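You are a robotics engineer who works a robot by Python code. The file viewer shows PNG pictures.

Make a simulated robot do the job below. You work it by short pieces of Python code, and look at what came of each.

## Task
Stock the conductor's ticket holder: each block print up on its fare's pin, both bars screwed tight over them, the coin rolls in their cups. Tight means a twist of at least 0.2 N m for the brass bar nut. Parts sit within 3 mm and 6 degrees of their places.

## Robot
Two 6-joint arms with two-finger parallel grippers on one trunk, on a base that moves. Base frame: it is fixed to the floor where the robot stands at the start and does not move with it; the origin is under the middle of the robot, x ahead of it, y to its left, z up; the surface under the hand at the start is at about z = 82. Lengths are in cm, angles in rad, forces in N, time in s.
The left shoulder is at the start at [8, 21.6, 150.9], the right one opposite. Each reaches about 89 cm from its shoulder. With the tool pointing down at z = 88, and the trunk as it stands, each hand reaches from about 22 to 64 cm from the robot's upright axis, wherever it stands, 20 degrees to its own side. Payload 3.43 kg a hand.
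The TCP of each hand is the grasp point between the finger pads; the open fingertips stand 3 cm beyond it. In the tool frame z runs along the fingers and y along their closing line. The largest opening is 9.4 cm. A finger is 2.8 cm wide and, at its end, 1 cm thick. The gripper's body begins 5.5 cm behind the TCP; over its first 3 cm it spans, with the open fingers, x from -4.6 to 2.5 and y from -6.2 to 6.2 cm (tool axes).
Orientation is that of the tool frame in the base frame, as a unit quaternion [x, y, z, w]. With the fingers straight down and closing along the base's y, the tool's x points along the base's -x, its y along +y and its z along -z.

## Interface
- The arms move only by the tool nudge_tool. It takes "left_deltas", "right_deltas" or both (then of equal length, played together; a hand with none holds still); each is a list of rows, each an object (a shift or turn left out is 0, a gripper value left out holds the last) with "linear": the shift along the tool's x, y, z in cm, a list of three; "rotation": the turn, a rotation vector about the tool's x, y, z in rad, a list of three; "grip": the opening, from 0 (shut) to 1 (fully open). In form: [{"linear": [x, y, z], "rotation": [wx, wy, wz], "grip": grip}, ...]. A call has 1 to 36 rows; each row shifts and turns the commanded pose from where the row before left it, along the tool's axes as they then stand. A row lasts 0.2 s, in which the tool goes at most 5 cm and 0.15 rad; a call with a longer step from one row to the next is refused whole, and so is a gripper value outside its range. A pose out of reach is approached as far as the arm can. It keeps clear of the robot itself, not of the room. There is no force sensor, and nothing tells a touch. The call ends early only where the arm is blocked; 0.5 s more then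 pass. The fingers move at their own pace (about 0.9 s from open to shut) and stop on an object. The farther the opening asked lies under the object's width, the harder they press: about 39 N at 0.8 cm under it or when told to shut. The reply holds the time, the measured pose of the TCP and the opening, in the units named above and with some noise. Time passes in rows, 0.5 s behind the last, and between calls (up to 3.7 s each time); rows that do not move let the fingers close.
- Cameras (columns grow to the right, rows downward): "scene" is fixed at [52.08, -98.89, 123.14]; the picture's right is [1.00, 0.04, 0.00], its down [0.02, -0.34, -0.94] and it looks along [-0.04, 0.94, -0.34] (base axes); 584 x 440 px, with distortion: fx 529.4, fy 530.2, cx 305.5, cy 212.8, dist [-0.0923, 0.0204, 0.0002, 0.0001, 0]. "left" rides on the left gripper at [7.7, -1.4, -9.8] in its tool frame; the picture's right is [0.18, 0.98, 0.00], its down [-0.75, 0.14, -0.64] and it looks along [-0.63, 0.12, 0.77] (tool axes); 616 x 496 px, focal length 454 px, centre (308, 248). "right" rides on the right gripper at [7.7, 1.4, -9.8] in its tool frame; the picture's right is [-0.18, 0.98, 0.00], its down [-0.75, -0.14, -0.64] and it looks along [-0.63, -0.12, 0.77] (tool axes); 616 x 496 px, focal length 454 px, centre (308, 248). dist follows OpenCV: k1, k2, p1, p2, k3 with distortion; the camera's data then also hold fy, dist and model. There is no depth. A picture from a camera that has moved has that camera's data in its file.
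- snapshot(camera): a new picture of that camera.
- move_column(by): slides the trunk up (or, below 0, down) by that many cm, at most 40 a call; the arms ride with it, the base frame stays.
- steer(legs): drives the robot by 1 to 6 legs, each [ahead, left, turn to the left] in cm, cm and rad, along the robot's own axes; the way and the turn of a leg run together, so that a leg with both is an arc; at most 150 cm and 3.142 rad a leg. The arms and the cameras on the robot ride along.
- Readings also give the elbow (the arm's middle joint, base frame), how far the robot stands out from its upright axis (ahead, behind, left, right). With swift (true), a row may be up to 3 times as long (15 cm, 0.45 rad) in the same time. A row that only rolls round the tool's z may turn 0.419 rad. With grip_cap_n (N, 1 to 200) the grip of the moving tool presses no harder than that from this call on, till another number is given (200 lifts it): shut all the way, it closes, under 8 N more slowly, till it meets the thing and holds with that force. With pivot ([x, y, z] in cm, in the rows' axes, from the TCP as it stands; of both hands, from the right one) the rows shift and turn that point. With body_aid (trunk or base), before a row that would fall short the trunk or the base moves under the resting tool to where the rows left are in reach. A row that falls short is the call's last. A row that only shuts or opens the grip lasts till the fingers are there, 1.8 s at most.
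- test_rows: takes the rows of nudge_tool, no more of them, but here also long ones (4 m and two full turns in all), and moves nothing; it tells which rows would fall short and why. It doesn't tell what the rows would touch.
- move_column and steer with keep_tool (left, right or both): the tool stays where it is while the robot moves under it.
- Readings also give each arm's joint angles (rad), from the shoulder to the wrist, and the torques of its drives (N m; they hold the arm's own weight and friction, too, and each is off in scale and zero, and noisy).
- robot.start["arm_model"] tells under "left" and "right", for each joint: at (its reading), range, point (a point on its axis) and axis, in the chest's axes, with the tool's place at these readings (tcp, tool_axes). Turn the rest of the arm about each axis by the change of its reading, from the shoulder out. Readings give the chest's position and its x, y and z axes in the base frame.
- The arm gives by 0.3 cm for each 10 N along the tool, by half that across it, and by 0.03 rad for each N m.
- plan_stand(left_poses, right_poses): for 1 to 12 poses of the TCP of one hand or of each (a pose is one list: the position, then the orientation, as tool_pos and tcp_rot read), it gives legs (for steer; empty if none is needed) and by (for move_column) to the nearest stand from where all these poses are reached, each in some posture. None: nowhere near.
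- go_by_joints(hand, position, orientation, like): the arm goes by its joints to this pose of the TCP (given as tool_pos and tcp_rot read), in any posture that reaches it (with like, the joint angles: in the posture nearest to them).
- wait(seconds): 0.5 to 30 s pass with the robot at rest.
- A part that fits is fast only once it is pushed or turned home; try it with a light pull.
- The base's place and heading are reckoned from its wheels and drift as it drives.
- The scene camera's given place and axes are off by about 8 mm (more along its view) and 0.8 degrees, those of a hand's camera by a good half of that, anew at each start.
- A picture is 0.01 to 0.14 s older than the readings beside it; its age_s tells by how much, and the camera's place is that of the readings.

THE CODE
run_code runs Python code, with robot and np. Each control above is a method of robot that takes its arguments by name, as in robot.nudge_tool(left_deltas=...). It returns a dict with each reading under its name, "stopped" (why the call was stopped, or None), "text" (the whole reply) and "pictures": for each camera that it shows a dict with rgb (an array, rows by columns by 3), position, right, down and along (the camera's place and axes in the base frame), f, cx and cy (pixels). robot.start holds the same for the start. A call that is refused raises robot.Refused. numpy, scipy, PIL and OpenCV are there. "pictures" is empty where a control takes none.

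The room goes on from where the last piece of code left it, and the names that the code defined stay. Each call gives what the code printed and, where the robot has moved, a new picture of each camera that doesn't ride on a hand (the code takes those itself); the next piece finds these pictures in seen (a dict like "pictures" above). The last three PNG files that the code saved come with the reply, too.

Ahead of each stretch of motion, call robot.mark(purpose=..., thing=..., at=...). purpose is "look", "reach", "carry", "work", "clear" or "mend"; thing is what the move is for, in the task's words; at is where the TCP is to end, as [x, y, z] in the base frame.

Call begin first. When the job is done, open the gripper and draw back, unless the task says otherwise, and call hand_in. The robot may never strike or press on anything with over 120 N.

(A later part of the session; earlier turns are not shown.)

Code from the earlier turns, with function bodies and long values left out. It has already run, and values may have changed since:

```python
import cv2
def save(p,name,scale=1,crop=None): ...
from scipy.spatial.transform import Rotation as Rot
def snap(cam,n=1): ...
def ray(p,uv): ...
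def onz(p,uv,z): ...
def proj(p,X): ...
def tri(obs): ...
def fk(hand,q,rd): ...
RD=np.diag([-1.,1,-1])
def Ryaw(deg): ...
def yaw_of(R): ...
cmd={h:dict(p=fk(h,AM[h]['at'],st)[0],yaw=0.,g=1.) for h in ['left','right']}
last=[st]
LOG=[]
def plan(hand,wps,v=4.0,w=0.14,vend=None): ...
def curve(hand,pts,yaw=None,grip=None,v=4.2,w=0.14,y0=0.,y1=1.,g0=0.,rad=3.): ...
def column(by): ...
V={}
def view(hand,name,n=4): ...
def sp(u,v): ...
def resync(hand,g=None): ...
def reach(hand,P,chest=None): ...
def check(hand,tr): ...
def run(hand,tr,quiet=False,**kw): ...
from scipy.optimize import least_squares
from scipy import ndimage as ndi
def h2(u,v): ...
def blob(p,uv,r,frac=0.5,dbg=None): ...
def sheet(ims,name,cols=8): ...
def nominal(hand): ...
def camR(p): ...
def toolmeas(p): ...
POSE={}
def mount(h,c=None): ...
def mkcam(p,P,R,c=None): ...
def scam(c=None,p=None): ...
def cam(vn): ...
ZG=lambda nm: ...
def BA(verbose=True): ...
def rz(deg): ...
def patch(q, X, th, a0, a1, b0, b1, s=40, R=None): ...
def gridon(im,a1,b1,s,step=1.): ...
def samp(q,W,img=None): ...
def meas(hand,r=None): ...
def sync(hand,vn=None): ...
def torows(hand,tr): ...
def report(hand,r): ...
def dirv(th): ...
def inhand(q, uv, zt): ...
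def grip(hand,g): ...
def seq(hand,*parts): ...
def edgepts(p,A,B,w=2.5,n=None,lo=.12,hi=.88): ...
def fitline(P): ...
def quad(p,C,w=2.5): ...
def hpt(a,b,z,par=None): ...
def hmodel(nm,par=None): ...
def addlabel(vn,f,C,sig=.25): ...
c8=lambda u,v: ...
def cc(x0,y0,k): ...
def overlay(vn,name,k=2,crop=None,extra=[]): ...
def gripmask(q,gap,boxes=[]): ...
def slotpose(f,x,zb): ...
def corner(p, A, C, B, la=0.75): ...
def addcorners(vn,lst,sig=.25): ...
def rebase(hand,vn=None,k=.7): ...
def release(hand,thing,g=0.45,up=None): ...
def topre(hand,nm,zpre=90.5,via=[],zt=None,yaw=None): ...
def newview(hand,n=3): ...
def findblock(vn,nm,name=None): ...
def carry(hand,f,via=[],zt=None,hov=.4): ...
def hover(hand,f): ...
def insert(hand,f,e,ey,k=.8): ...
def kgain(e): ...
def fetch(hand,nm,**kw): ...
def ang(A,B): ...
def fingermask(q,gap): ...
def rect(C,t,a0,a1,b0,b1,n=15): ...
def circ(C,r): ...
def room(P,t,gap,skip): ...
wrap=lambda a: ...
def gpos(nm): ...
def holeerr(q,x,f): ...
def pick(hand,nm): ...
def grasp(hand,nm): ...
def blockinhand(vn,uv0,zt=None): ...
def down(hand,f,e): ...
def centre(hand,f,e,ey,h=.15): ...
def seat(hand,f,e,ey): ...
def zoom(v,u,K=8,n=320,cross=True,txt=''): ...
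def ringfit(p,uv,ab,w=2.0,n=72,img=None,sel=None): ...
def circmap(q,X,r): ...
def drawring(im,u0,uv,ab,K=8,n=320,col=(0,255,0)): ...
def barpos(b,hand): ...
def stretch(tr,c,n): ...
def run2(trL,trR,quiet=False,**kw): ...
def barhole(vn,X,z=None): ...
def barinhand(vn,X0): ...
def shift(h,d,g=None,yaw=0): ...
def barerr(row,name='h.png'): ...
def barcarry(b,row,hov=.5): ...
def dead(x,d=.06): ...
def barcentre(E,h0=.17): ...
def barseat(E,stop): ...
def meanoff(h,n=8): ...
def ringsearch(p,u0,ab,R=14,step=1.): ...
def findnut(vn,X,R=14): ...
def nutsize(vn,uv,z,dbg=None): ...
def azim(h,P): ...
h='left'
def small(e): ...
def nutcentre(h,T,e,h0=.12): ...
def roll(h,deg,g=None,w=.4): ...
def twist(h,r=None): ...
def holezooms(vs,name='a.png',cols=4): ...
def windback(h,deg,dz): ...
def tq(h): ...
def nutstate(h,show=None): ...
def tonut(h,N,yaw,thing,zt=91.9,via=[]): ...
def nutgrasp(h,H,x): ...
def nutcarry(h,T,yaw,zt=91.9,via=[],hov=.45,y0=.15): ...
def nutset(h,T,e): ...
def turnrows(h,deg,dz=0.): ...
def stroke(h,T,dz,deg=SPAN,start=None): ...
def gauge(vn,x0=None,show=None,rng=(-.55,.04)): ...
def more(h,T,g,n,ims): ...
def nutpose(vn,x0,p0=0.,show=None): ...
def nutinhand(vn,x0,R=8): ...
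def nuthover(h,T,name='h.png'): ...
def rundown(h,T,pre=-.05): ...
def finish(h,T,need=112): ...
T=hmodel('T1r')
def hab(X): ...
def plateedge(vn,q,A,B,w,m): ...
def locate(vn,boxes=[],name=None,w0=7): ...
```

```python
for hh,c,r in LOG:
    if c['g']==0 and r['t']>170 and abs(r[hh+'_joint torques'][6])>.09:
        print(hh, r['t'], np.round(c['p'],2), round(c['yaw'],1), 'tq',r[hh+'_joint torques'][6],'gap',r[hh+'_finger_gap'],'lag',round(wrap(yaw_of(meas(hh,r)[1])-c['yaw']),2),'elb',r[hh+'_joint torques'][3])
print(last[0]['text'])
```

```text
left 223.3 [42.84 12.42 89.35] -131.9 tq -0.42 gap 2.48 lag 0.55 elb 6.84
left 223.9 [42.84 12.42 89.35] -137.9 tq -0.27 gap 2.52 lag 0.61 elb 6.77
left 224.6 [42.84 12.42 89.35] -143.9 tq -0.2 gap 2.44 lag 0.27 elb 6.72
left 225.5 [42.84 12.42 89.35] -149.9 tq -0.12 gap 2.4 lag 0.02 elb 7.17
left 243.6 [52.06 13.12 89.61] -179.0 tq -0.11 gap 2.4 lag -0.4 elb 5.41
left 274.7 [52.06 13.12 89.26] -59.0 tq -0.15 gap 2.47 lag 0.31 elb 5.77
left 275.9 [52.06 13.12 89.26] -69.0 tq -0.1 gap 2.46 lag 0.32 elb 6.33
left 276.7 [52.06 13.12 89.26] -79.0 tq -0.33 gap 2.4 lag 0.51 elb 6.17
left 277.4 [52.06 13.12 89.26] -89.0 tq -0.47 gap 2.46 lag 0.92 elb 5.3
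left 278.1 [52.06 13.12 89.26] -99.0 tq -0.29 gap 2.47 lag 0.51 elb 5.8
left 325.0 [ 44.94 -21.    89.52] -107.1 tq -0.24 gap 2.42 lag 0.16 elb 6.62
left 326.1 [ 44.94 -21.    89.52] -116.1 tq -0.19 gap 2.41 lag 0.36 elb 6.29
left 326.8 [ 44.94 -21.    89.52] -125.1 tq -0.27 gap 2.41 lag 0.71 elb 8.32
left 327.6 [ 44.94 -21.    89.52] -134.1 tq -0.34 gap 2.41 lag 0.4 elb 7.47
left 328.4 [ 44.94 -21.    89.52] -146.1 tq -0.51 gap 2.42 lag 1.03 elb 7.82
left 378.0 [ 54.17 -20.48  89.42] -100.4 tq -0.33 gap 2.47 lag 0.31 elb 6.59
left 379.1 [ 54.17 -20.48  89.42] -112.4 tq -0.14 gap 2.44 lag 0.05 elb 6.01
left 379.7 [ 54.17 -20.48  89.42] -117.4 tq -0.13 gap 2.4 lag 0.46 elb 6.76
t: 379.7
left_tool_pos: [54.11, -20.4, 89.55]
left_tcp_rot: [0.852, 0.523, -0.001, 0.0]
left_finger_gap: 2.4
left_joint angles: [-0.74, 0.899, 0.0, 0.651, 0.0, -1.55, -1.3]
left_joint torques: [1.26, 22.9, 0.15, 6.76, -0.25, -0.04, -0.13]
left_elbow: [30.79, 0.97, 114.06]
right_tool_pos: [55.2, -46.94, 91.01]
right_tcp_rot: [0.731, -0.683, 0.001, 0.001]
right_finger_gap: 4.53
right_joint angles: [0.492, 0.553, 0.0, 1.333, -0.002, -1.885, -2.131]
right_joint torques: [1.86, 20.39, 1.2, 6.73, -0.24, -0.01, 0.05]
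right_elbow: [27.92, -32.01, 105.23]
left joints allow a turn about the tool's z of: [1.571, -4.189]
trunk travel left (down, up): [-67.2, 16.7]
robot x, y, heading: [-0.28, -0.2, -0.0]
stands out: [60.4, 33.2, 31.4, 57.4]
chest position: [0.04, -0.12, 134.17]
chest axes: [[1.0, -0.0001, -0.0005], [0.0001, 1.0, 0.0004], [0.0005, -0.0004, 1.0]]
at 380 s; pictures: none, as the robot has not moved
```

```python
OBJ={'gcup':np.array([34.3,-20.5,85.7]),'scup':np.array([32.5,12,85.7]),'groll':np.array([59.3,-35.5,87.2]),'sroll':np.array([43.18,27.35,87.2])}
vis={}
for k,X in OBJ.items():
    L=[]
    for vn in V:
        try: q=cam(vn)
        except Exception as e: continue
        d=(X-q['position'])@q['along']
        if d<3: continue
        u=proj(q,X); m=2.2*q['f']/d*.7
        if m<u[0]<616-m and m<u[1]<496-m: L.append((vn,int(d),int(u[0]),int(u[1]),vn in POSE))
    vis[k]=L; print(k,L)
```

```text
gcup [('R26', 24, 333, 386, False), ('L83', 34, 106, 471, True), ('L85', 34, 103, 474, True), ('L150', 21, 472, 291, True), ('L151', 21, 472, 291, True), ('L152', 21, 473, 291, True), ('L153', 21, 472, 297, True), ('L154', 21, 475, 302, True), ('L155', 21, 477, 308, True), ('L156', 22, 394, 345, True), ('L157', 22, 394, 347, True), ('L158', 22, 394, 347, True), ('L159', 22, 393, 348, True), ('L161', 17, 40, 231, True), ('L162', 18, 66, 260, True), ('L163', 19, 95, 287, True), ('L164', 20, 134, 312, True), ('L168', 27, 537, 368, True), ('L169', 27, 537, 369, True), ('L170', 26, 541, 379, True), ('L171', 26, 545, 385, True), ('L172', 25, 548, 390, True), ('L173', 28, 416, 430, True), ('L174', 28, 417, 428, True), ('L175', 28, 416, 432, True), ('L176', 28, 416, 439, True)]
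scup [('L62', 24, 149, 348, False), ('L63', 21, 123, 420, False), ('L64', 21, 125, 420, False), ('L112', 23, 372, 320, True), ('L113', 23, 375, 329, True), ('L114', 23, 375, 336, True), ('L115', 22, 376, 342, True), ('L117', 23, 291, 349, True), ('L118', 23, 290, 352, True), ('L119', 22, 290, 354, True), ('L120', 22, 291, 357, True), ('L121', 22, 290, 357, True), ('L122', 22, 291, 358, True), ('L123', 22, 294, 358, True), ('L124', 22, 299, 357, True), ('L125', 22, 301, 357, True), ('L126', 19, 95, 278, True), ('L127', 19, 111, 292, True), ('L128', 20, 131, 304, True), ('L129', 20, 152, 318, True), ('L130', 21, 174, 328, True), ('L134', 29, 386, 413, True), ('L135', 29, 389, 416, True), ('L136', 29, 391, 424, True), ('L137', 28, 392, 430, True), ('L138', 28, 265, 437, True), ('L139', 28, 264, 440, True), ('L140', 28, 265, 439, True), ('L141', 28, 264, 440, True)]
groll [('R1', 29, 26, 58, True), ('R2', 32, 246, 263, True), ('R3', 26, 233, 354, True), ('R7', 29, 128, 388, True), ('R11', 19, 541, 353, True), ('R12', 17, 572, 428, False), ('R13', 17, 569, 430, False), ('R21', 17, 245, 301, False), ('R22', 14, 235, 386, False), ('R23', 14, 235, 384, False), ('L68', 51, 202, 475, False), ('L177', 24, 401, 427, True), ('L178', 24, 461, 414, True), ('L179', 23, 485, 409, True)]
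sroll [('L0', 26, 87, 57, True), ('L32', 18, 60, 269, True), ('L48', 24, 466, 399, False), ('L109', 19, 316, 346, False), ('L110', 17, 318, 400, False), ('L111', 17, 319, 401, False), ('L131', 11, 338, 82, False), ('L132', 10, 342, 121, False), ('L133', 10, 342, 123, False), ('L134', 23, 75, 369, True), ('L135', 23, 79, 374, True), ('L136', 23, 75, 383, True), ('L137', 23, 72, 390, True), ('L147', 21, 123, 395, False), ('L148', 19, 116, 447, False), ('L149', 19, 116, 448, False)]
at 380 s; pictures: none, as the robot has not moved
```

```python
def zs(k,vs,K=2.5,n=320,dz=-.8):
    ims=[]
    for vn in vs:
        q=cam(vn); ims.append(zoom(vn,proj(q,OBJ[k]+[0,0,dz]),K,n,cross=False))
    return ims
sheet(zs('gcup',['R26','L83','L150','L156','L163','L164','L168','L173'])+zs('scup',['L62','L112','L117','L126','L128','L130','L134','L138']),'a.png',4)
sheet(zs('groll',['R1','R2','R3','R7','R11','R21','R22','L177'],2,320,-2)+zs('sroll',['L0','L32','L48','L109','L110','L131','L134','L147'],2,320,-2),'b.png',4)
```

```text
at 380 s; pictures: a.png, b.png
```

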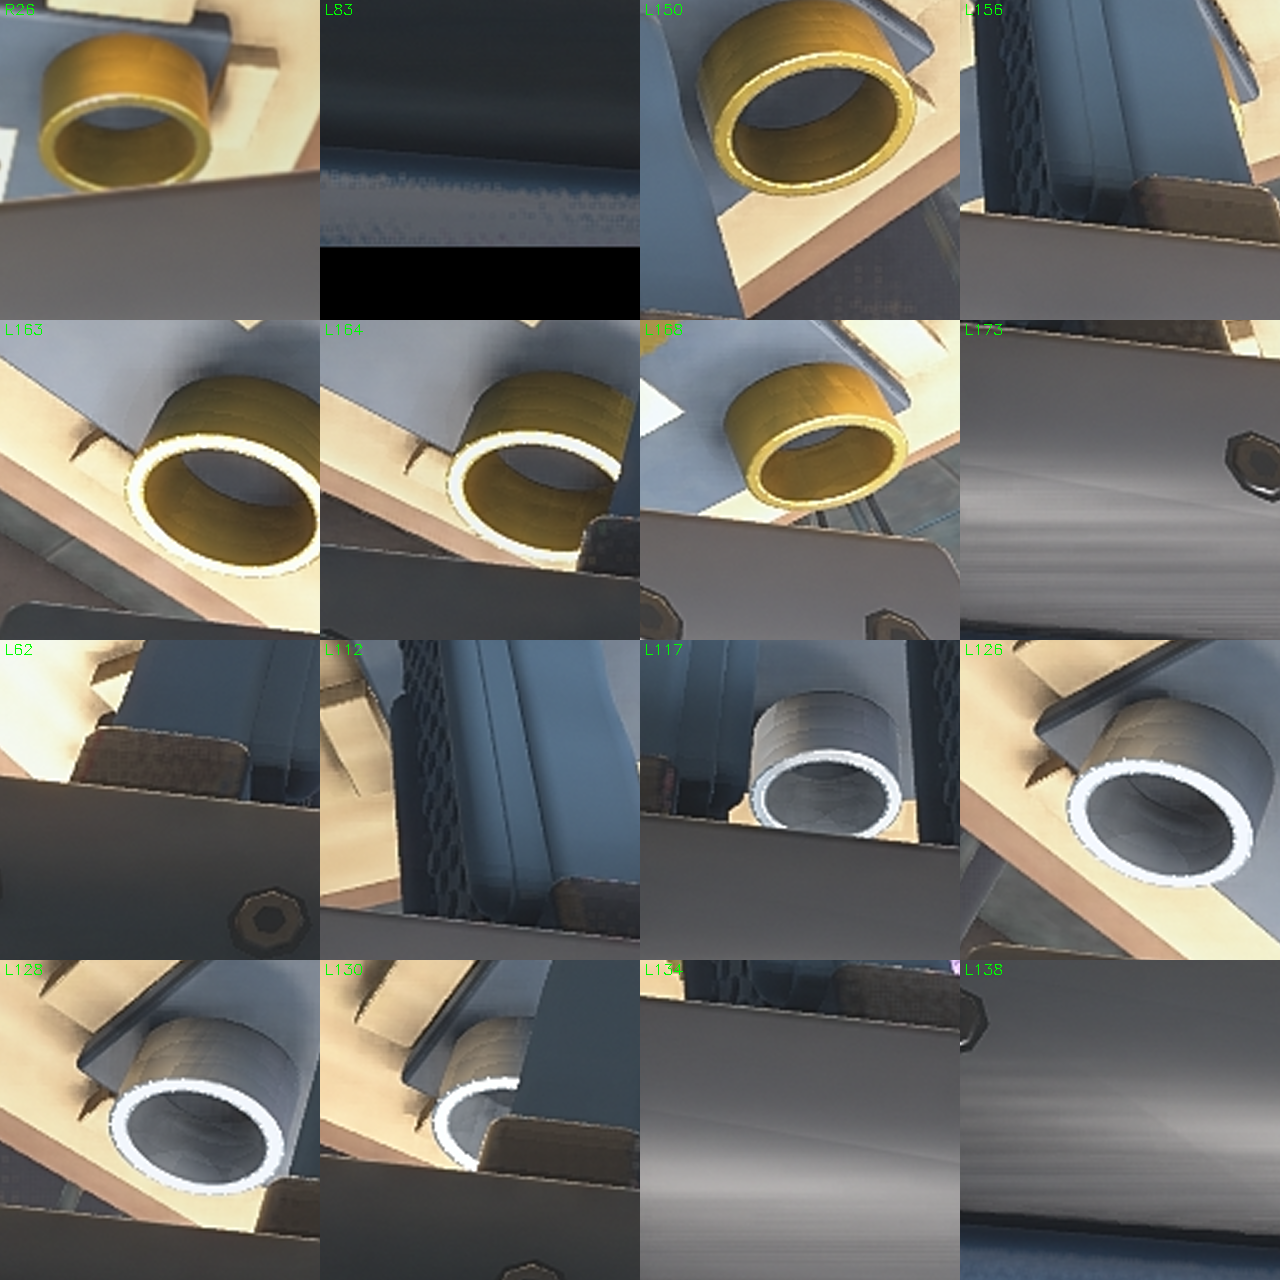

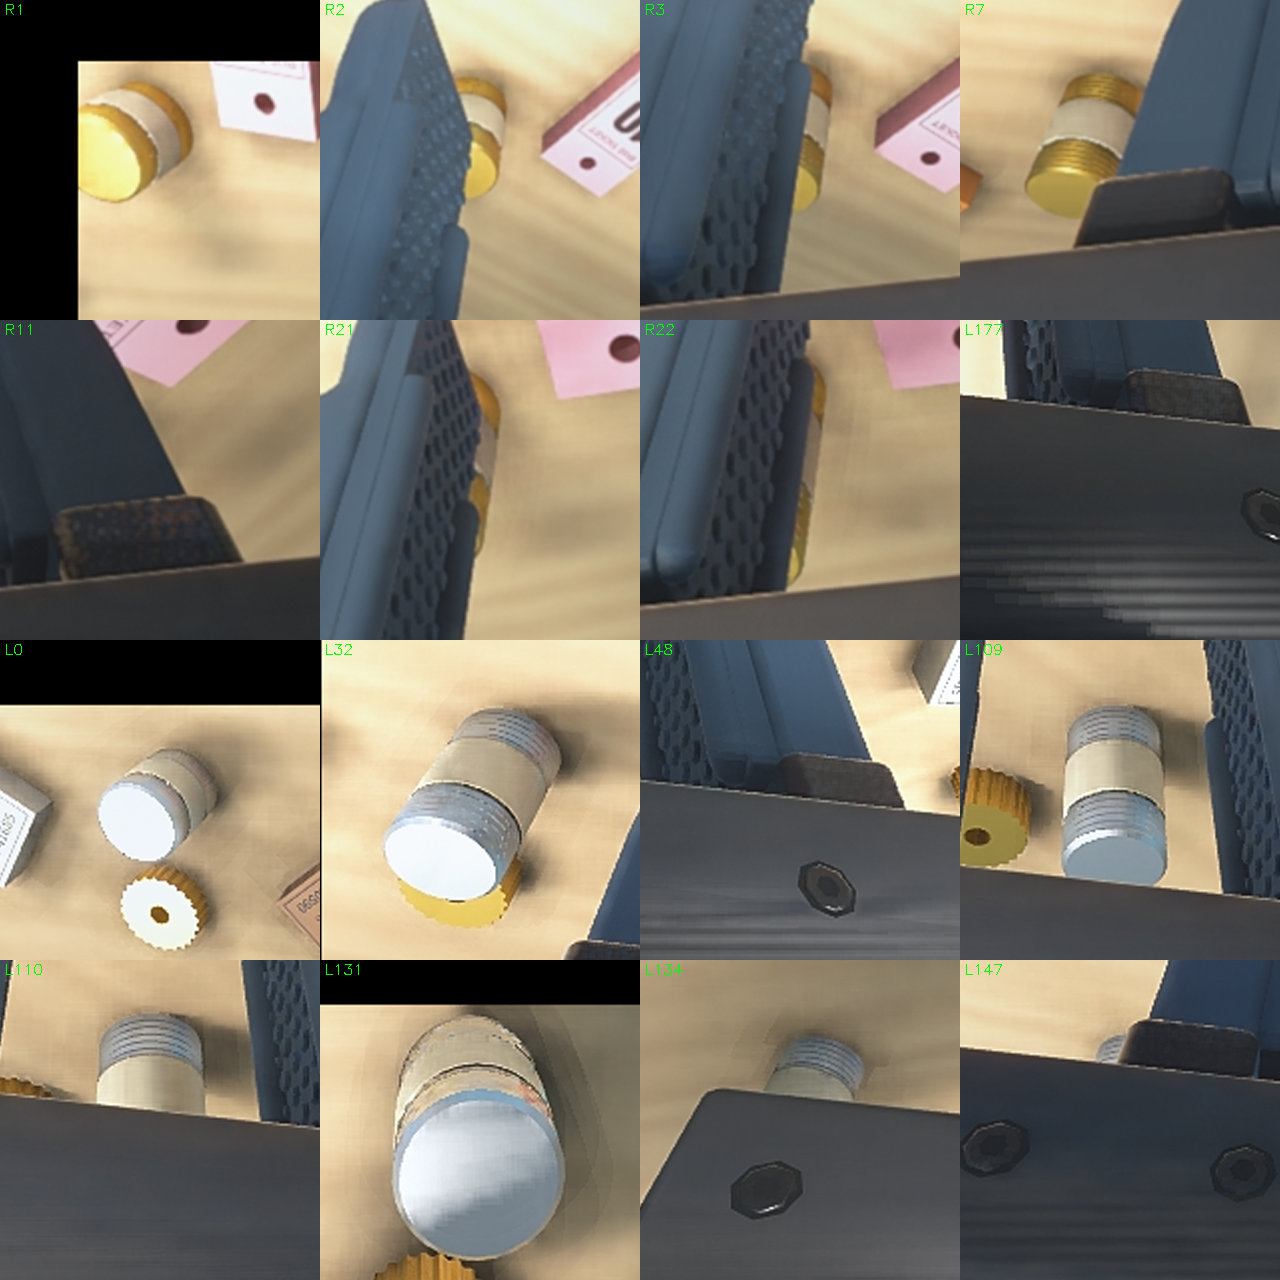

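```python
def ringpts(x,y,z,r,a): return np.c_[x+r*np.cos(a),y+r*np.sin(a),0*a+z]
def edgesearch(q,U,N,w,mask=None):
    im=q['rgb'].astype(np.float32); s=np.arange(-w-1,w+1.01,.125); G=U[:,None]+s[None,:,None]*N[:,None]
    v=cv2.remap(im,G[...,0].astype(np.float32),G[...,1].astype(np.float32),cv2.INTER_CUBIC)
    g=np.linalg.norm(ndi.gaussian_filter1d(v,5,axis=1,order=1),axis=2); g[:,:8]=0; g[:,-8:]=0; k=g.argmax(1); E=G[np.arange(len(U)),k]
    ok=(k>8)&(k<len(s)-9)&(E[:,0]>2)&(E[:,0]<613)&(E[:,1]>2)&(E[:,1]<493)&(g.max(1)>.6)
    if mask is not None: ok&=mask(E)
    return E,ok
def curvefit(views,model,x0,ws=(2.5,1.6,1.3),prior=None,masks={}):
    """model(x,q) -> list of (points, points pushed a little outwards)"""
    x=np.array(x0,float)
    for w in ws:
        O=[]
        for vn,q in views:
            for i,(P,P2) in enumerate(model(x,q,x)):
                U=proj(q,P); 
                Tn=np.gradient(U,axis=0); N=np.c_[Tn[:,1],-Tn[:,0]]; N/=np.linalg.norm(N,axis=1,keepdims=True)
                E,ok=edgesearch(q,U,N,w,masks.get(vn)); O.append((vn,q,i,E,N,ok))
        xr=x.copy()
        def res(y):
            M={vn:model(y,q,xr) for vn,q in views}
            r=[(((proj(q,M[vn][i][0])-E)*N).sum(1))[ok]/.35 for vn,q,i,E,N,ok in O]
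            if prior is not None: r.append(prior(y))
            return np.concatenate(r)
        s=least_squares(res,x,loss='cauchy'); x=s.x
    return x,np.median(np.abs(s.fun))*.35,len(s.fun)
def cupmodel(x,q,xr):
    a=np.linspace(0,2*np.pi,60,endpoint=False); az=np.arctan2(q['position'][1]-xr[1],q['position'][0]-xr[0]); b=az+np.radians(np.linspace(-65,65,25))
    return [(ringpts(x[0],x[1],x[2],x[3],a),None),(ringpts(x[0],x[1],x[2],x[4],a),None),(ringpts(x[0],x[1],x[5],x[4],b),None)]
def drawmodel(q,model,x,X,K=3,n=320,txt=''):
    u=proj(q,X); z=zoom(q,u,K,n,cross=False,txt=txt)
    for P,_ in model(x,q,x):
        for p_ in (proj(q,P)-u)*K+n//2: cv2.circle(z,(int(round(p_[0])),int(round(p_[1]))),1,(255,0,0),-1)
    return z
G0={'gcup':{'L150':(6,-14.8),'L163':(27.2,10),'L168':(10.4,-7.2),'R26':(-13.6,-6.8)},'scup':{'L117':(10.4,-1.2),'L126':(16,8.8),'L128':(14.8,6.4)}}
CUP={}; ims=[]
for k,dv in G0.items():
    X,e=tri([(cam(vn),proj(cam(vn),OBJ[k]+[0,0,-.8])+d) for vn,d in dv.items()]); print(k,X,e)
    views=[(vn,cam(vn)) for vn in dv if vn[0]=='L']
    x0=[*X,1.5,1.8,83.89] if k=='gcup' else [*X,1.25,1.55,83.89]
    x,m,n=curvefit(views,cupmodel,x0,ws=(3,2,1.5,1.3)); print(np.round(x,3),m,n,'hab',hab(x[:3])); CUP[k]=x
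    ims+=[drawmodel(cam(vn),cupmodel,x,x[:3]-[0,0,.6],2.8,320,vn) for vn in dv]
sheet(ims,'a.png',4)
```

```text
gcup [ 35.27 -21.43  85.31] [array([-0.4,  0.4]), array([0.9, 0.4]), array([-0.5, -0.8]), array([0.8, 0.8])]
[ 35.35 -21.42  85.47   1.47   1.8   83.89] 0.25129562551602375 408 hab [[ -9.6  -16.52]]
scup [33.14 11.52 85.29] [array([0. , 0.2]), array([-0.1, -0.1]), array([ 0.2, -0.2])]
[33.23 11.54 85.43  1.23  1.52 83.8 ] 0.3022403767505788 415 hab [[-9.61 16.5 ]]
at 380 s; pictures: a.png
```

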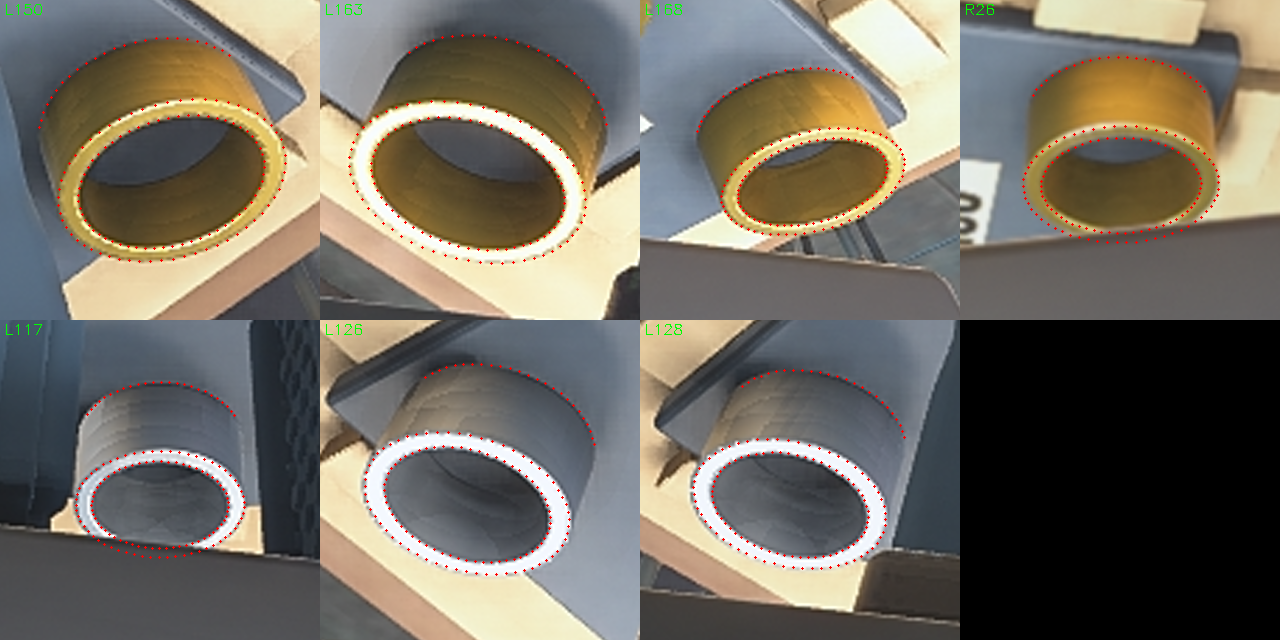

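```python
def rollmodel(x,q,xr):
    # x: x,y,ztop,r,zbot
    az=np.arctan2(q['position'][1]-xr[1],q['position'][0]-xr[0]); d=np.hypot(q['position'][0]-xr[0],q['position'][1]-xr[1]); hw=np.arccos(min(xr[3]/d,1))
    far=az+np.pi+np.linspace(-1.3,1.3,25); near=az+np.linspace(-hw*.8,hw*.8,21); out=[(ringpts(x[0],x[1],x[2],x[3]-.06,far),None),(ringpts(x[0],x[1],x[4]+.05,x[3]-.03,near),None)]
    t=np.linspace(.08,.92,20)
    for s in(-1,1): out.append((np.c_[0*t+x[0]+x[3]*np.cos(az+s*hw),0*t+x[1]+x[3]*np.sin(az+s*hw),x[4]+t*(x[2]-x[4])],None))
    return out
G1={'sroll':{'L0':((141-160)/2,(820-640-160)/2),'L32':((444-320-160)/2,(860-640-160)/2),'L109':((1114-960-160)/2,(866-640-160)/2),'L131':((478-320-160)/2,(1176-960-160)/2)},
    'groll':{'R1':((105-160)/2,(155-160)/2),'R7':((1072-960-160)/2,(191-160)/2)}}
ROLL={}; ims=[]
for k,dv in G1.items():
    X,e=tri([(cam(vn),proj(cam(vn),OBJ[k]+[0,0,-2])+d) for vn,d in dv.items()]); print(k,X,e)
    views=[(vn,cam(vn)) for vn in dv]
    x0=[*X,1.3 if k=='groll' else 1.05,83.1]
    x,m,n=curvefit(views,rollmodel,x0,ws=(3,2,1.5,1.3),prior=lambda y:np.array([(y[4]-83.1)/.03])); print(np.round(x,3),m,n); ROLL[k]=x
    ims+=[drawmodel(cam(vn),rollmodel,x,x[:3]-[0,0,2],2.2,320,vn) for vn in dv]
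ps=scam(p=snap('scene',6)); ims.append(drawmodel(ps,rollmodel,ROLL['groll'],ROLL['groll'][:3]-[0,0,2],6,320,'scene'));ims.append(drawmodel(scam(),rollmodel,ROLL['groll'],ROLL['groll'][:3]-[0,0,2],6,320,'S0'))
sheet(ims,'a.png',4)
vn=newview('right'); save(V[vn],'b.png'); print(vn)
```

```text
sroll [43.31 27.31 86.97] [array([-1.3,  1.4]), array([ 0.2, -0.5]), array([ 0.7, -1.1]), array([ 2.4, -0.9])]
[43.33 27.29 87.03  1.15 83.08] 0.2325016265281423 268
groll [ 58.72 -36.41  86.88] [array([-1.3,  0.2]), array([ 1.2, -0.5])]
[ 58.77 -36.52  87.02   1.4   83.08] 0.21234284741258352 117
R180
at 380 s; pictures: a.png, b.png
```

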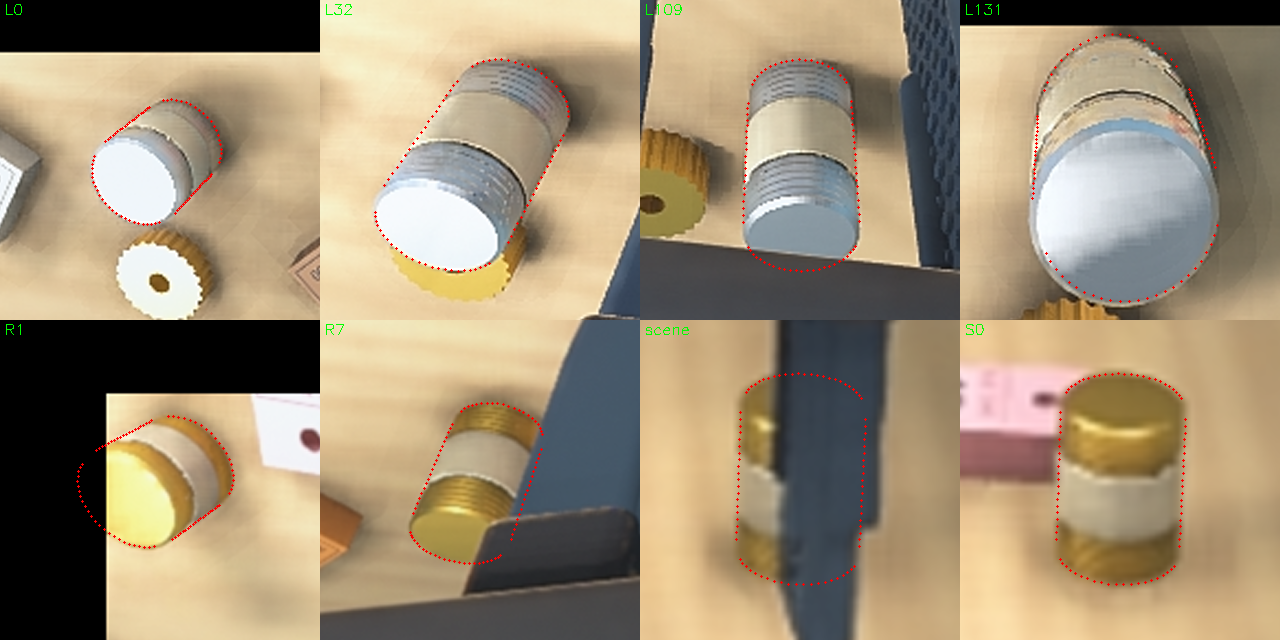

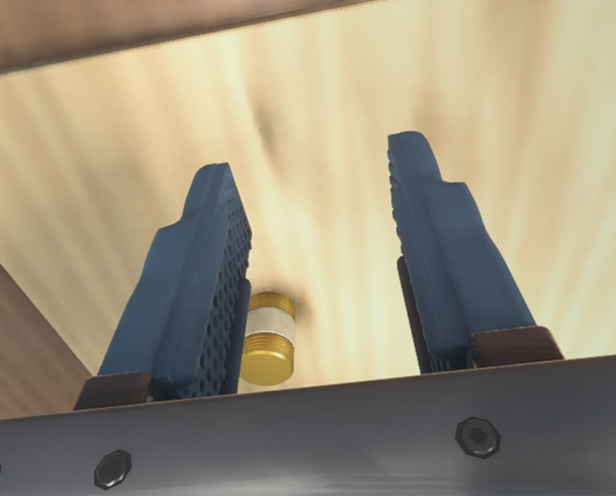

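```python
views=[(vn,cam(vn)) for vn in ['R1','R7','R180']]
x,m,n=curvefit(views,rollmodel,ROLL['groll'],ws=(3,2,1.5,1.3),prior=lambda y:np.array([(y[4]-83.1)/.03])); print(np.round(x,3),m,n); ROLL['groll']=x
robot.mark(purpose='clear',thing='brass bar nut',at=(cmd['left']['p']+[0,0,8]).tolist())
run('left',grip('left',.425))
column(8)
vn=newview('left'); save(V[vn],'a.png'); print(vn)
```

```text
[ 58.75 -36.52  87.02   1.41  83.1 ] 0.20538994998726692 189
left t 380.5 stop None cmd [ 54.17 -20.48  89.42] -117.36 err [-0.11 -0.    0.14] rot [ 0.01  0.   -0.13] gap 4.01 chest 134.17
   q [-0.74, 0.902, 0.0, 0.646, 0.0, -1.548, -1.311] tq [-0.07, 23.32, 0.22, 5.89, -0.03, 0.04, -0.06]
left t 382.0 stop None cmd [ 54.17 -20.48  97.42] -117.36 err [-0.09  0.07  0.02] rot [ 0.03  0.02 -0.18] gap 4.01 chest 142.04
   q [-0.74, 0.901, 0.0, 0.646, 0.0, -1.548, -1.311] tq [0.23, 22.43, 0.23, 6.36, -0.05, -0.06, -0.01]
right t 382.0 stop None cmd [ 55. -47.  99.] 93.7 err [0.34 0.08 0.04] rot [-0.16 -0.05  0.28] gap 4.53 chest 142.04
   q [0.49, 0.555, 0.0, 1.333, -0.002, -1.885, -2.131] tq [2.05, 20.63, 1.78, 6.17, -0.24, -0.11, 0.17]
L181
at 382 s; pictures: scene, a.png
```

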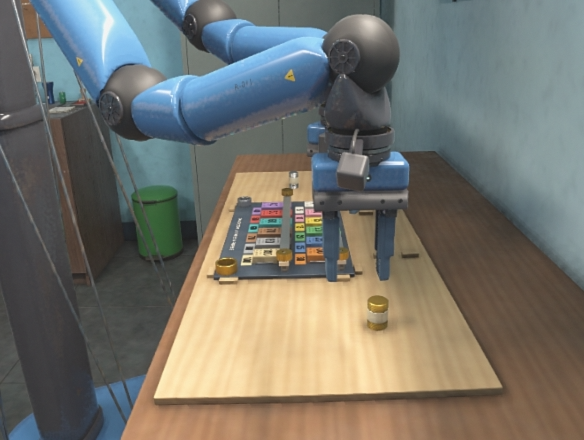

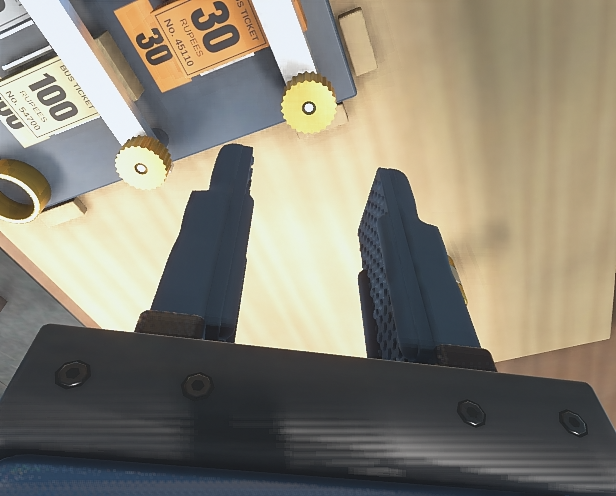

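```python
RL={'left':'sroll','right':'groll'}; CP={'left':'scup','right':'gcup'}
ZH=91.2
tl=np.r_[ROLL['sroll'][:2],ZH]; tr_=np.r_[ROLL['groll'][:2]-[.15,0],ZH]
robot.mark(purpose='reach',thing='coin rolls (left hand: silver, right hand: gold)',at=tl.tolist())
a=curve('left',[tl+[0,-1,4],tl],rad=4); b=curve('right',[tr_+[0,-.5,3],tr_],rad=4)
run2(a,b)
ims=[]; HV={}
for hh in ('left','right'):
    vn=newview(hh); HV[hh]=vn; q=cam(vn); x0=ROLL[RL[hh]].copy()
    x,m,n=curvefit([(vn,q)],rollmodel,x0,ws=(7,4,2,1.5),prior=lambda y:np.r_[(y[2:]-x0[2:])/[.05,.02,.05]])
    print(hh,vn,np.round(x,3),m,n,'roll - tcp',x[:2]-q['P'][:2]); ims.append(drawmodel(q,rollmodel,x,x[:3]-[0,0,1.5],2,480,vn))
sheet(ims,'a.png',2)
```

```text
left t 385.4 stop None cmd [43.33 27.29 91.2 ] -117.36 err [-0.2  -0.11  0.21] rot [ 0.02  0.08 -0.18] gap 4.01 chest 142.04
   q [0.159, 0.014, 0.0, 1.862, 0.0, -1.876, -2.21] tq [0.36, 9.14, 0.24, 6.36, -0.13, -0.02, -0.07]
right t 385.4 stop None cmd [ 58.6  -36.52  91.2 ] 93.7 err [ 0.22  0.15 -0.05] rot [-0.16 -0.01  0.26] gap 4.53 chest 142.04
   q [0.283, 0.51, 0.0, 1.161, -0.003, -1.67, -1.923] tq [2.33, 19.11, 2.05, 6.44, -0.19, 0.01, 0.18]
left L182 [43.29 27.3  87.03  1.15 83.08] 0.21235468636011898 86 roll - tcp [0.17 0.07]
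right R183 [ 58.73 -36.52  87.04   1.41  83.08] 0.25148686766797196 88 roll - tcp [-0.08 -0.15]
at 385 s; pictures: scene, a.png
```

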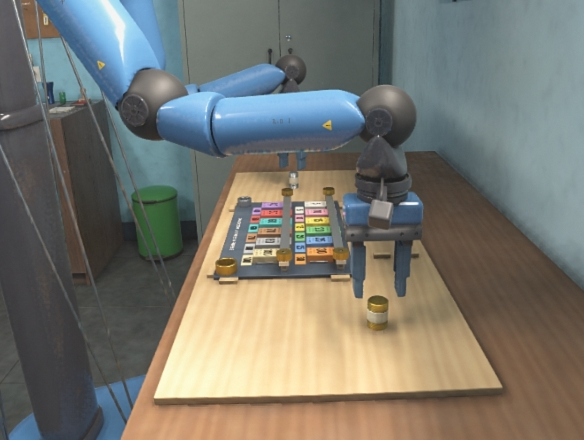

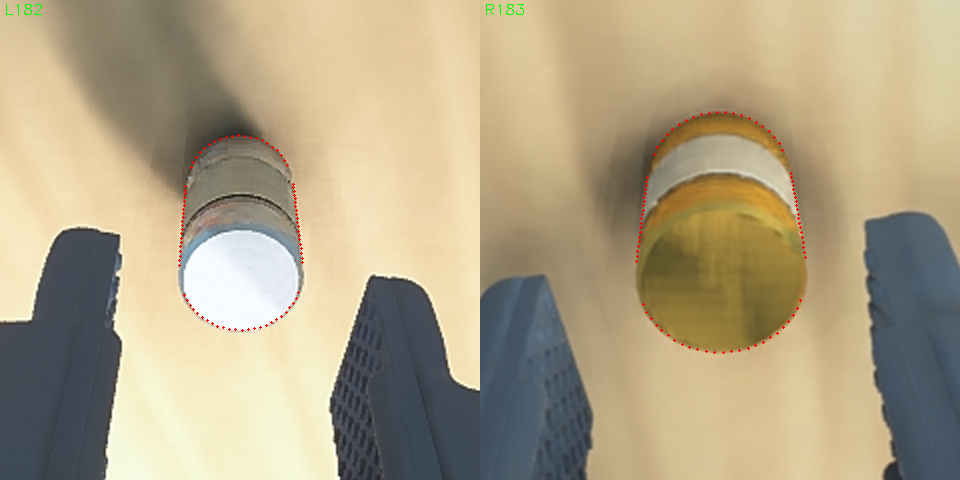

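```python
ZG=88.25
tl=np.r_[cmd['left']['p'][:2]+[.13,.05],ZG-.15]; tr_=np.r_[cmd['right']['p'][:2]+[-.05,-.11],ZG]
robot.mark(purpose='reach',thing='coin rolls, grip them',at=tl.tolist())
a=seq('left',lambda:plan('left',[(tl,None,None,1.2)]),lambda:grip('left',0.)); b=seq('right',lambda:plan('right',[(tr_,None,None,1.2)]),lambda:grip('right',0.))
print(len(a),len(b)); run2(a,b)
def rollhand(x,q,xr):
    # in the level TCP frame; x: x,y,ztop,r,length,pitch (deg, about y), roll (deg, about x)
    R=Rot.from_euler('yx',[x[5],x[6]],degrees=True).as_matrix(); Rr=Rot.from_euler('yx',[xr[5],xr[6]],degrees=True).as_matrix()
    c=(q['position']-xr[:3])@Rr; az=np.arctan2(c[1],c[0]); hw=np.arccos(xr[3]/np.hypot(c[0],c[1]))
    far=az+np.pi+np.linspace(-.9,.9,21); near=az+np.linspace(-hw*.85,hw*.85,25)
    out=[ringpts(0,0,0,x[3]-.06,far),ringpts(0,0,-x[4]+.05,x[3]-.03,near)]
    t=np.linspace(.55,.95,12)
    for s in(-1,1): out.append(np.c_[0*t+x[3]*np.cos(az+s*hw),0*t+x[3]*np.sin(az+s*hw),-t*x[4]])
    return [(P@R.T+x[:3],None) for P in out]
ims=[]; RH={}
for hh in ('left','right'):
    vn=newview(hh); HV[hh]=vn; q=mkcam(V[vn],np.zeros(3),RD); r0=ROLL[RL[hh]]
    x0=np.array([0,0,r0[2]-cam(vn)['P'][2],r0[3],r0[2]-r0[4],0,0])
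    x,m,n=curvefit([(vn,q)],rollhand,x0,ws=(7,4,2,1.5),prior=lambda y:np.r_[(y[2:]-x0[2:])/[.08,.02,.02,.3,.3]]); RH[hh]=x
    print(hh,vn,np.round(x0,3),np.round(x,3),m,n); ims.append(drawmodel(q,rollhand,x,x[:3]-[0,0,1.5],2,480,vn))
sheet(ims,'a.png',2)
```

```text
4 4
left t 387.5 stop None cmd [43.46 27.34 88.1 ] -117.36 err [-0.3  -0.02  0.13] rot [ 0.   -0.   -0.18] gap 2.18 chest 142.04
   q [0.162, 0.003, 0.0, 1.775, 0.0, -1.778, -2.213] tq [0.09, 9.04, 0.14, 6.16, -0.09, -0.09, -0.04]
right t 387.5 stop None cmd [ 58.55 -36.63  88.25] 93.7 err [0.2  0.08 0.06] rot [-0.17 -0.01  0.26] gap 2.69 chest 142.04
   q [0.286, 0.518, 0.0, 1.059, -0.003, -1.576, -1.927] tq [2.1, 19.42, 1.45, 6.15, -0.17, 0.07, 0.09]
left L184 [ 0.    0.   -1.25  1.15  3.96  0.    0.  ] [ 0.17  0.04 -1.23  1.08  3.96  3.72  0.15] 0.3723896587377449 69
right R185 [ 0.    0.   -1.31  1.41  3.92  0.    0.  ] [ 0.04 -0.02 -1.32  1.41  3.91 -0.08  0.46] 0.13220212063010855 72
at 388 s; pictures: scene, a.png
```

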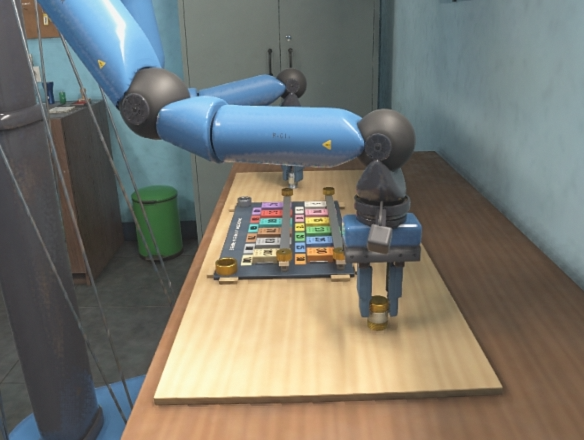

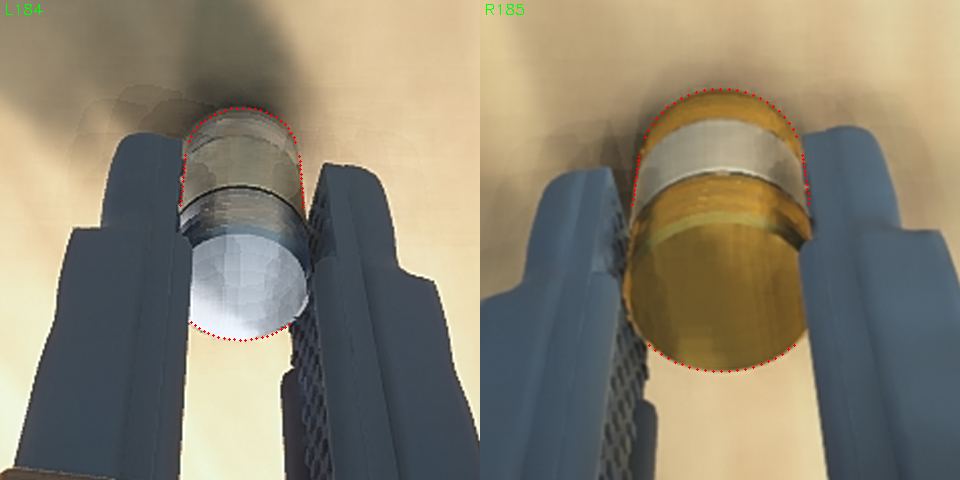

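```python
tl=np.r_[CUP['scup'][:2]+[.15,0],91.2]; tr_=np.r_[CUP['gcup'][:2]-[.12,.05],91.3]
robot.mark(purpose='carry',thing='coin rolls to their cups (silver left, gold right)',at=tl.tolist())
pl,pr=cmd['left']['p'],cmd['right']['p']
a=curve('left',[np.r_[pl[:2],93.],np.r_[tl[:2],93.2],tl],rad=3); b=curve('right',[np.r_[pr[:2],93.3],np.r_[tr_[:2],93.5],tr_],rad=3)
run2(a,b)
for hh in ('left','right'):
    vn=newview(hh,5); HV[hh]=vn; save(V[vn],hh+'.png',2,(108,0,508,330))
```

```text
left t 390.0 stop None cmd [33.38 11.54 91.2 ] -117.36 err [-0.1   0.14 -0.07] rot [-0.05  0.12 -0.18] gap 2.18 chest 142.06
   q [-0.374, -0.22, 0.0, 2.091, 0.0, -1.871, -1.677] tq [0.41, 4.75, 0.2, 6.92, 0.04, -0.01, -0.08]
right t 390.0 stop None cmd [ 35.23 -21.47  91.3 ] 93.7 err [-0.08 -0.09  0.16] rot [-0.16  0.01  0.23] gap 2.69 chest 142.06
   q [-0.002, -0.22, 0.0, 2.098, -0.003, -1.878, -1.639] tq [1.71, 7.15, 1.43, 6.71, -0.13, 0.05, 0.18]
at 390 s; pictures: scene, left.png, right.png
```

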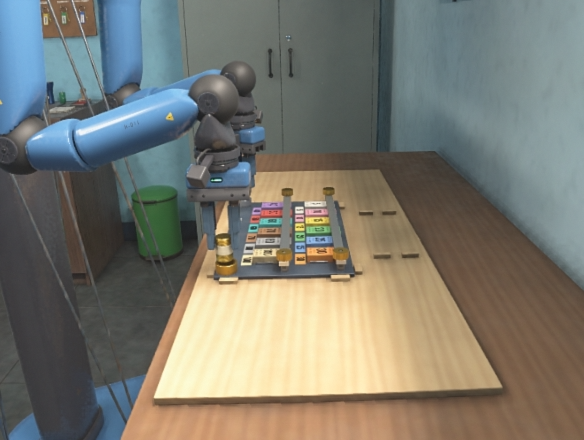

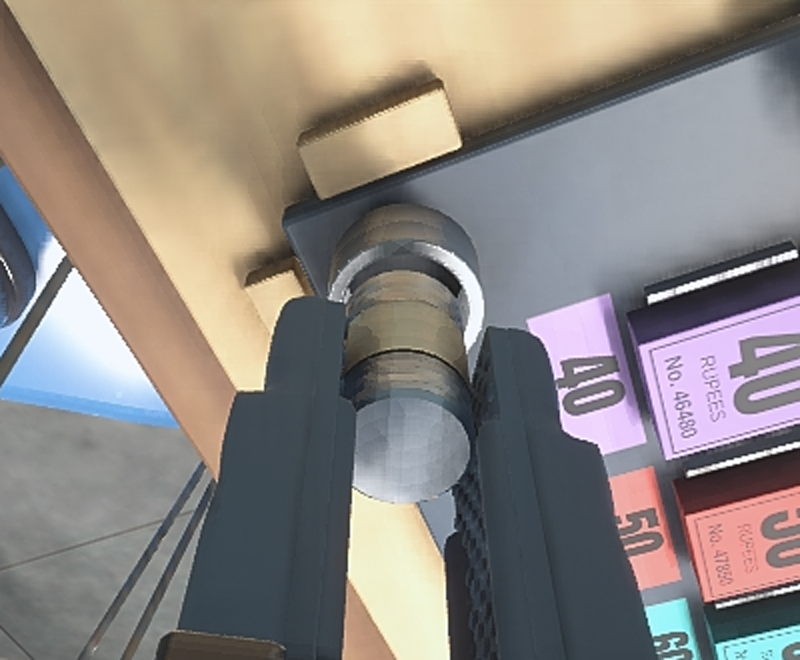

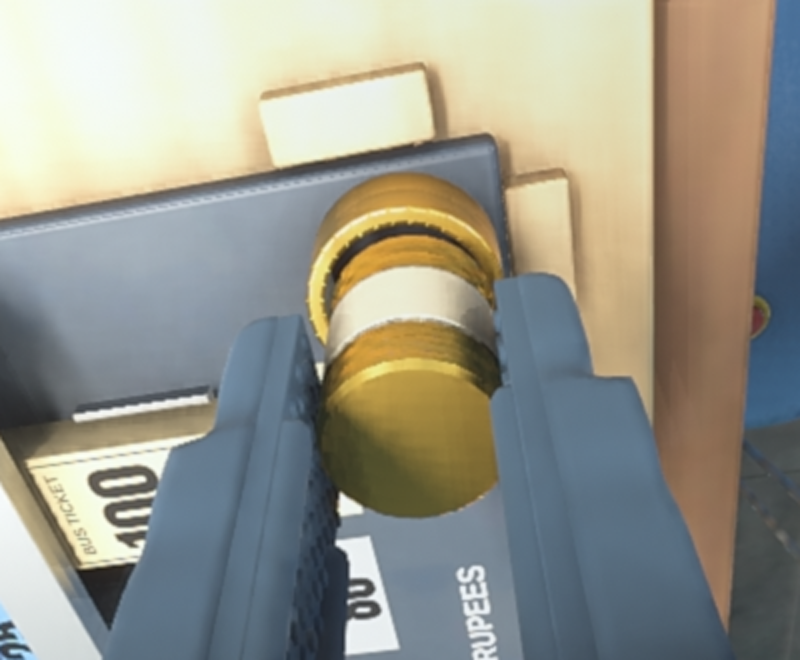

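```python
CR={'left':(1.24,1.53),'right':(1.48,1.79)}
def cuphand(x,q,xr):
    az=np.arctan2(q['position'][1]-xr[1],q['position'][0]-xr[0]); a=az+np.radians(np.linspace(-70,70,41)); b=az+np.radians(np.linspace(-60,60,25))
    return [(ringpts(x[0],x[1],x[2],x[3],a),None),(ringpts(x[0],x[1],x[2],x[4],a),None),(ringpts(x[0],x[1],x[2]-1.58,x[4],b),None)]
def rollhand2(x,q,xr):
    R=Rot.from_euler('yx',[x[5],x[6]],degrees=True).as_matrix(); Rr=Rot.from_euler('yx',[xr[5],xr[6]],degrees=True).as_matrix()
    c=(q['position']-xr[:3])@Rr; az=np.arctan2(c[1],c[0]); hw=np.arccos(xr[3]/np.hypot(c[0],c[1]))
    far=az+np.pi+np.linspace(-.8,.8,21); near=az+np.linspace(-hw*.8,hw*.8,25)
    out=[ringpts(0,0,0,x[3]-.06,far),ringpts(0,0,-x[4]+.05,x[3]-.03,near)]
    return [(P@R.T+x[:3],None) for P in out]
RH['left']=np.array([.1,0,-1.25,1.15,3.94,0,0.]); RH0={k:v.copy() for k,v in RH.items()}
def cuprel(hh,vn,ims):
    q=mkcam(V[vn],np.zeros(3),RD); qw=cam(vn); r0=RH0[hh]
    x,m,n=curvefit([(vn,q)],rollhand2,r0,ws=(4,2,1.5),prior=lambda y:np.r_[(y[2:5]-r0[2:5])/[.01,.003,.003],y[5:]/.1]); RH[hh]=x
    Rw=qw['R']@RD; c0=(CUP[CP[hh]][:3]-qw['P'])@Rw; y0=np.r_[c0,CR[hh]]
    y,m2,n2=curvefit([(vn,q)],cuphand,y0,ws=(4,2.5,1.5,1.3),prior=lambda y:(y[2:]-y0[2:])/[.02,.01,.01])
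    bot=x[:3]+Rot.from_euler('yx',x[5:7],degrees=True).apply([0,0,-x[4]]); e=Rw@(bot-y[:3])
    print(hh,vn,'roll',np.round(x,3),round(m,2),n,'\n   cup by arm',np.round(c0,3),'cup seen',np.round(y,3),round(m2,2),n2,'\n   roll bottom - rim centre (base)',np.round(e,3))
    ims.append(drawmodel(q,lambda z,q_,zr:rollhand2(x,q_,x)+cuphand(y,q_,y),None,x[:3]-[0,0,2],3,600,vn)); return e
ims=[]; E={hh:cuprel(hh,HV[hh],ims) for hh in('left','right')}; sheet(ims,'a.png',2)
```

```text
left L186 roll [ 0.05 -0.01 -1.25  1.18  3.94  0.02  0.05] 0.18 49 
   cup by arm [ 0.17  0.05 -5.72] cup seen [ 0.06  0.06 -5.71  1.24  1.53] 0.27 98 
   roll bottom - rim centre (base) [-0.05  0.04  0.52]
right R187 roll [ 0.03 -0.   -1.31  1.41  3.91  0.03  0.02] 0.14 51 
   cup by arm [ 0.11 -0.17 -5.93] cup seen [ 0.24 -0.14 -5.93  1.52  1.79] 0.22 107 
   roll bottom - rim centre (base) [-0.12 -0.21  0.7 ]
at 390 s; pictures: a.png
```

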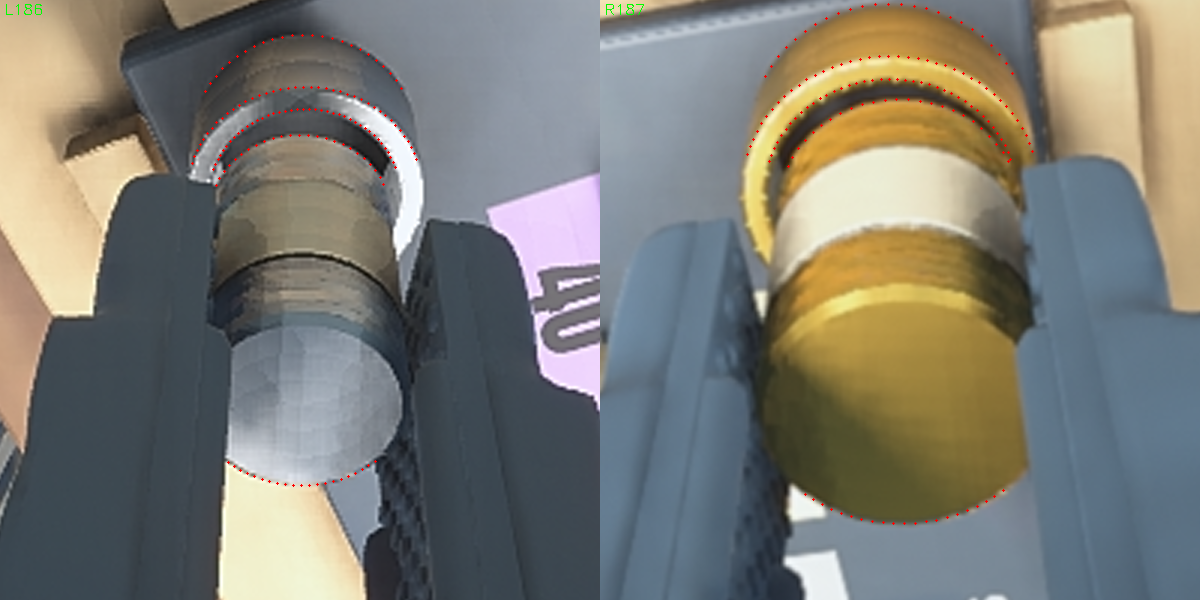

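```python
dl=-small(E['left'])+[0,0,-(E['left'][2]-.15)]; dr=-small(E['right'])+[0,0,-(E['right'][2]-.15)]; print(dl,dr)
robot.mark(purpose='carry',thing='coin rolls into their cups',at=(cmd['left']['p']+[0,0,-2.1]).tolist())
run2(shift('left',dl),shift('right',dr))
ims=[]; 
for hh in('left','right'): HV[hh]=newview(hh,5); E[hh]=cuprel(hh,HV[hh],ims)
sheet(ims,'a.png',2)
```

```text
[ 0.02 -0.02 -0.37] [ 0.07  0.13 -0.55]
left t 390.8 stop None cmd [33.4  11.52 90.83] -117.36 err [-0.18  0.19 -0.01] rot [ 0.03  0.11 -0.18] gap 2.18 chest 142.02
   q [-0.372, -0.22, 0.0, 2.08, 0.0, -1.861, -1.679] tq [-0.35, 5.15, 0.03, 6.67, -0.05, 0.01, 0.03]
right t 390.8 stop None cmd [ 35.3  -21.34  90.75] 93.7 err [-0.1  -0.18  0.07] rot [-0.16 -0.    0.25] gap 2.69 chest 142.02
   q [-0.005, -0.218, 0.0, 2.079, -0.003, -1.861, -1.635] tq [2.64, 6.63, 1.34, 7.03, -0.15, -0.06, 0.1]
left L188 roll [ 0.05 -0.01 -1.25  1.18  3.94  0.01  0.03] 0.16 50 
   cup by arm [ 0.22  0.09 -5.41] cup seen [ 0.16  0.02 -5.4   1.15  1.58] 0.24 99 
   roll bottom - rim centre (base) [0.03 0.12 0.21]
right R189 roll [ 0.04 -0.   -1.32  1.41  3.91  0.02  0.02] 0.11 51 
   cup by arm [ 0.07 -0.11 -5.32] cup seen [ 0.07 -0.02 -5.31  1.48  1.75] 0.24 105 
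   roll bottom - rim centre (base) [-0.01 -0.04  0.08]
at 391 s; pictures: scene, a.png
```

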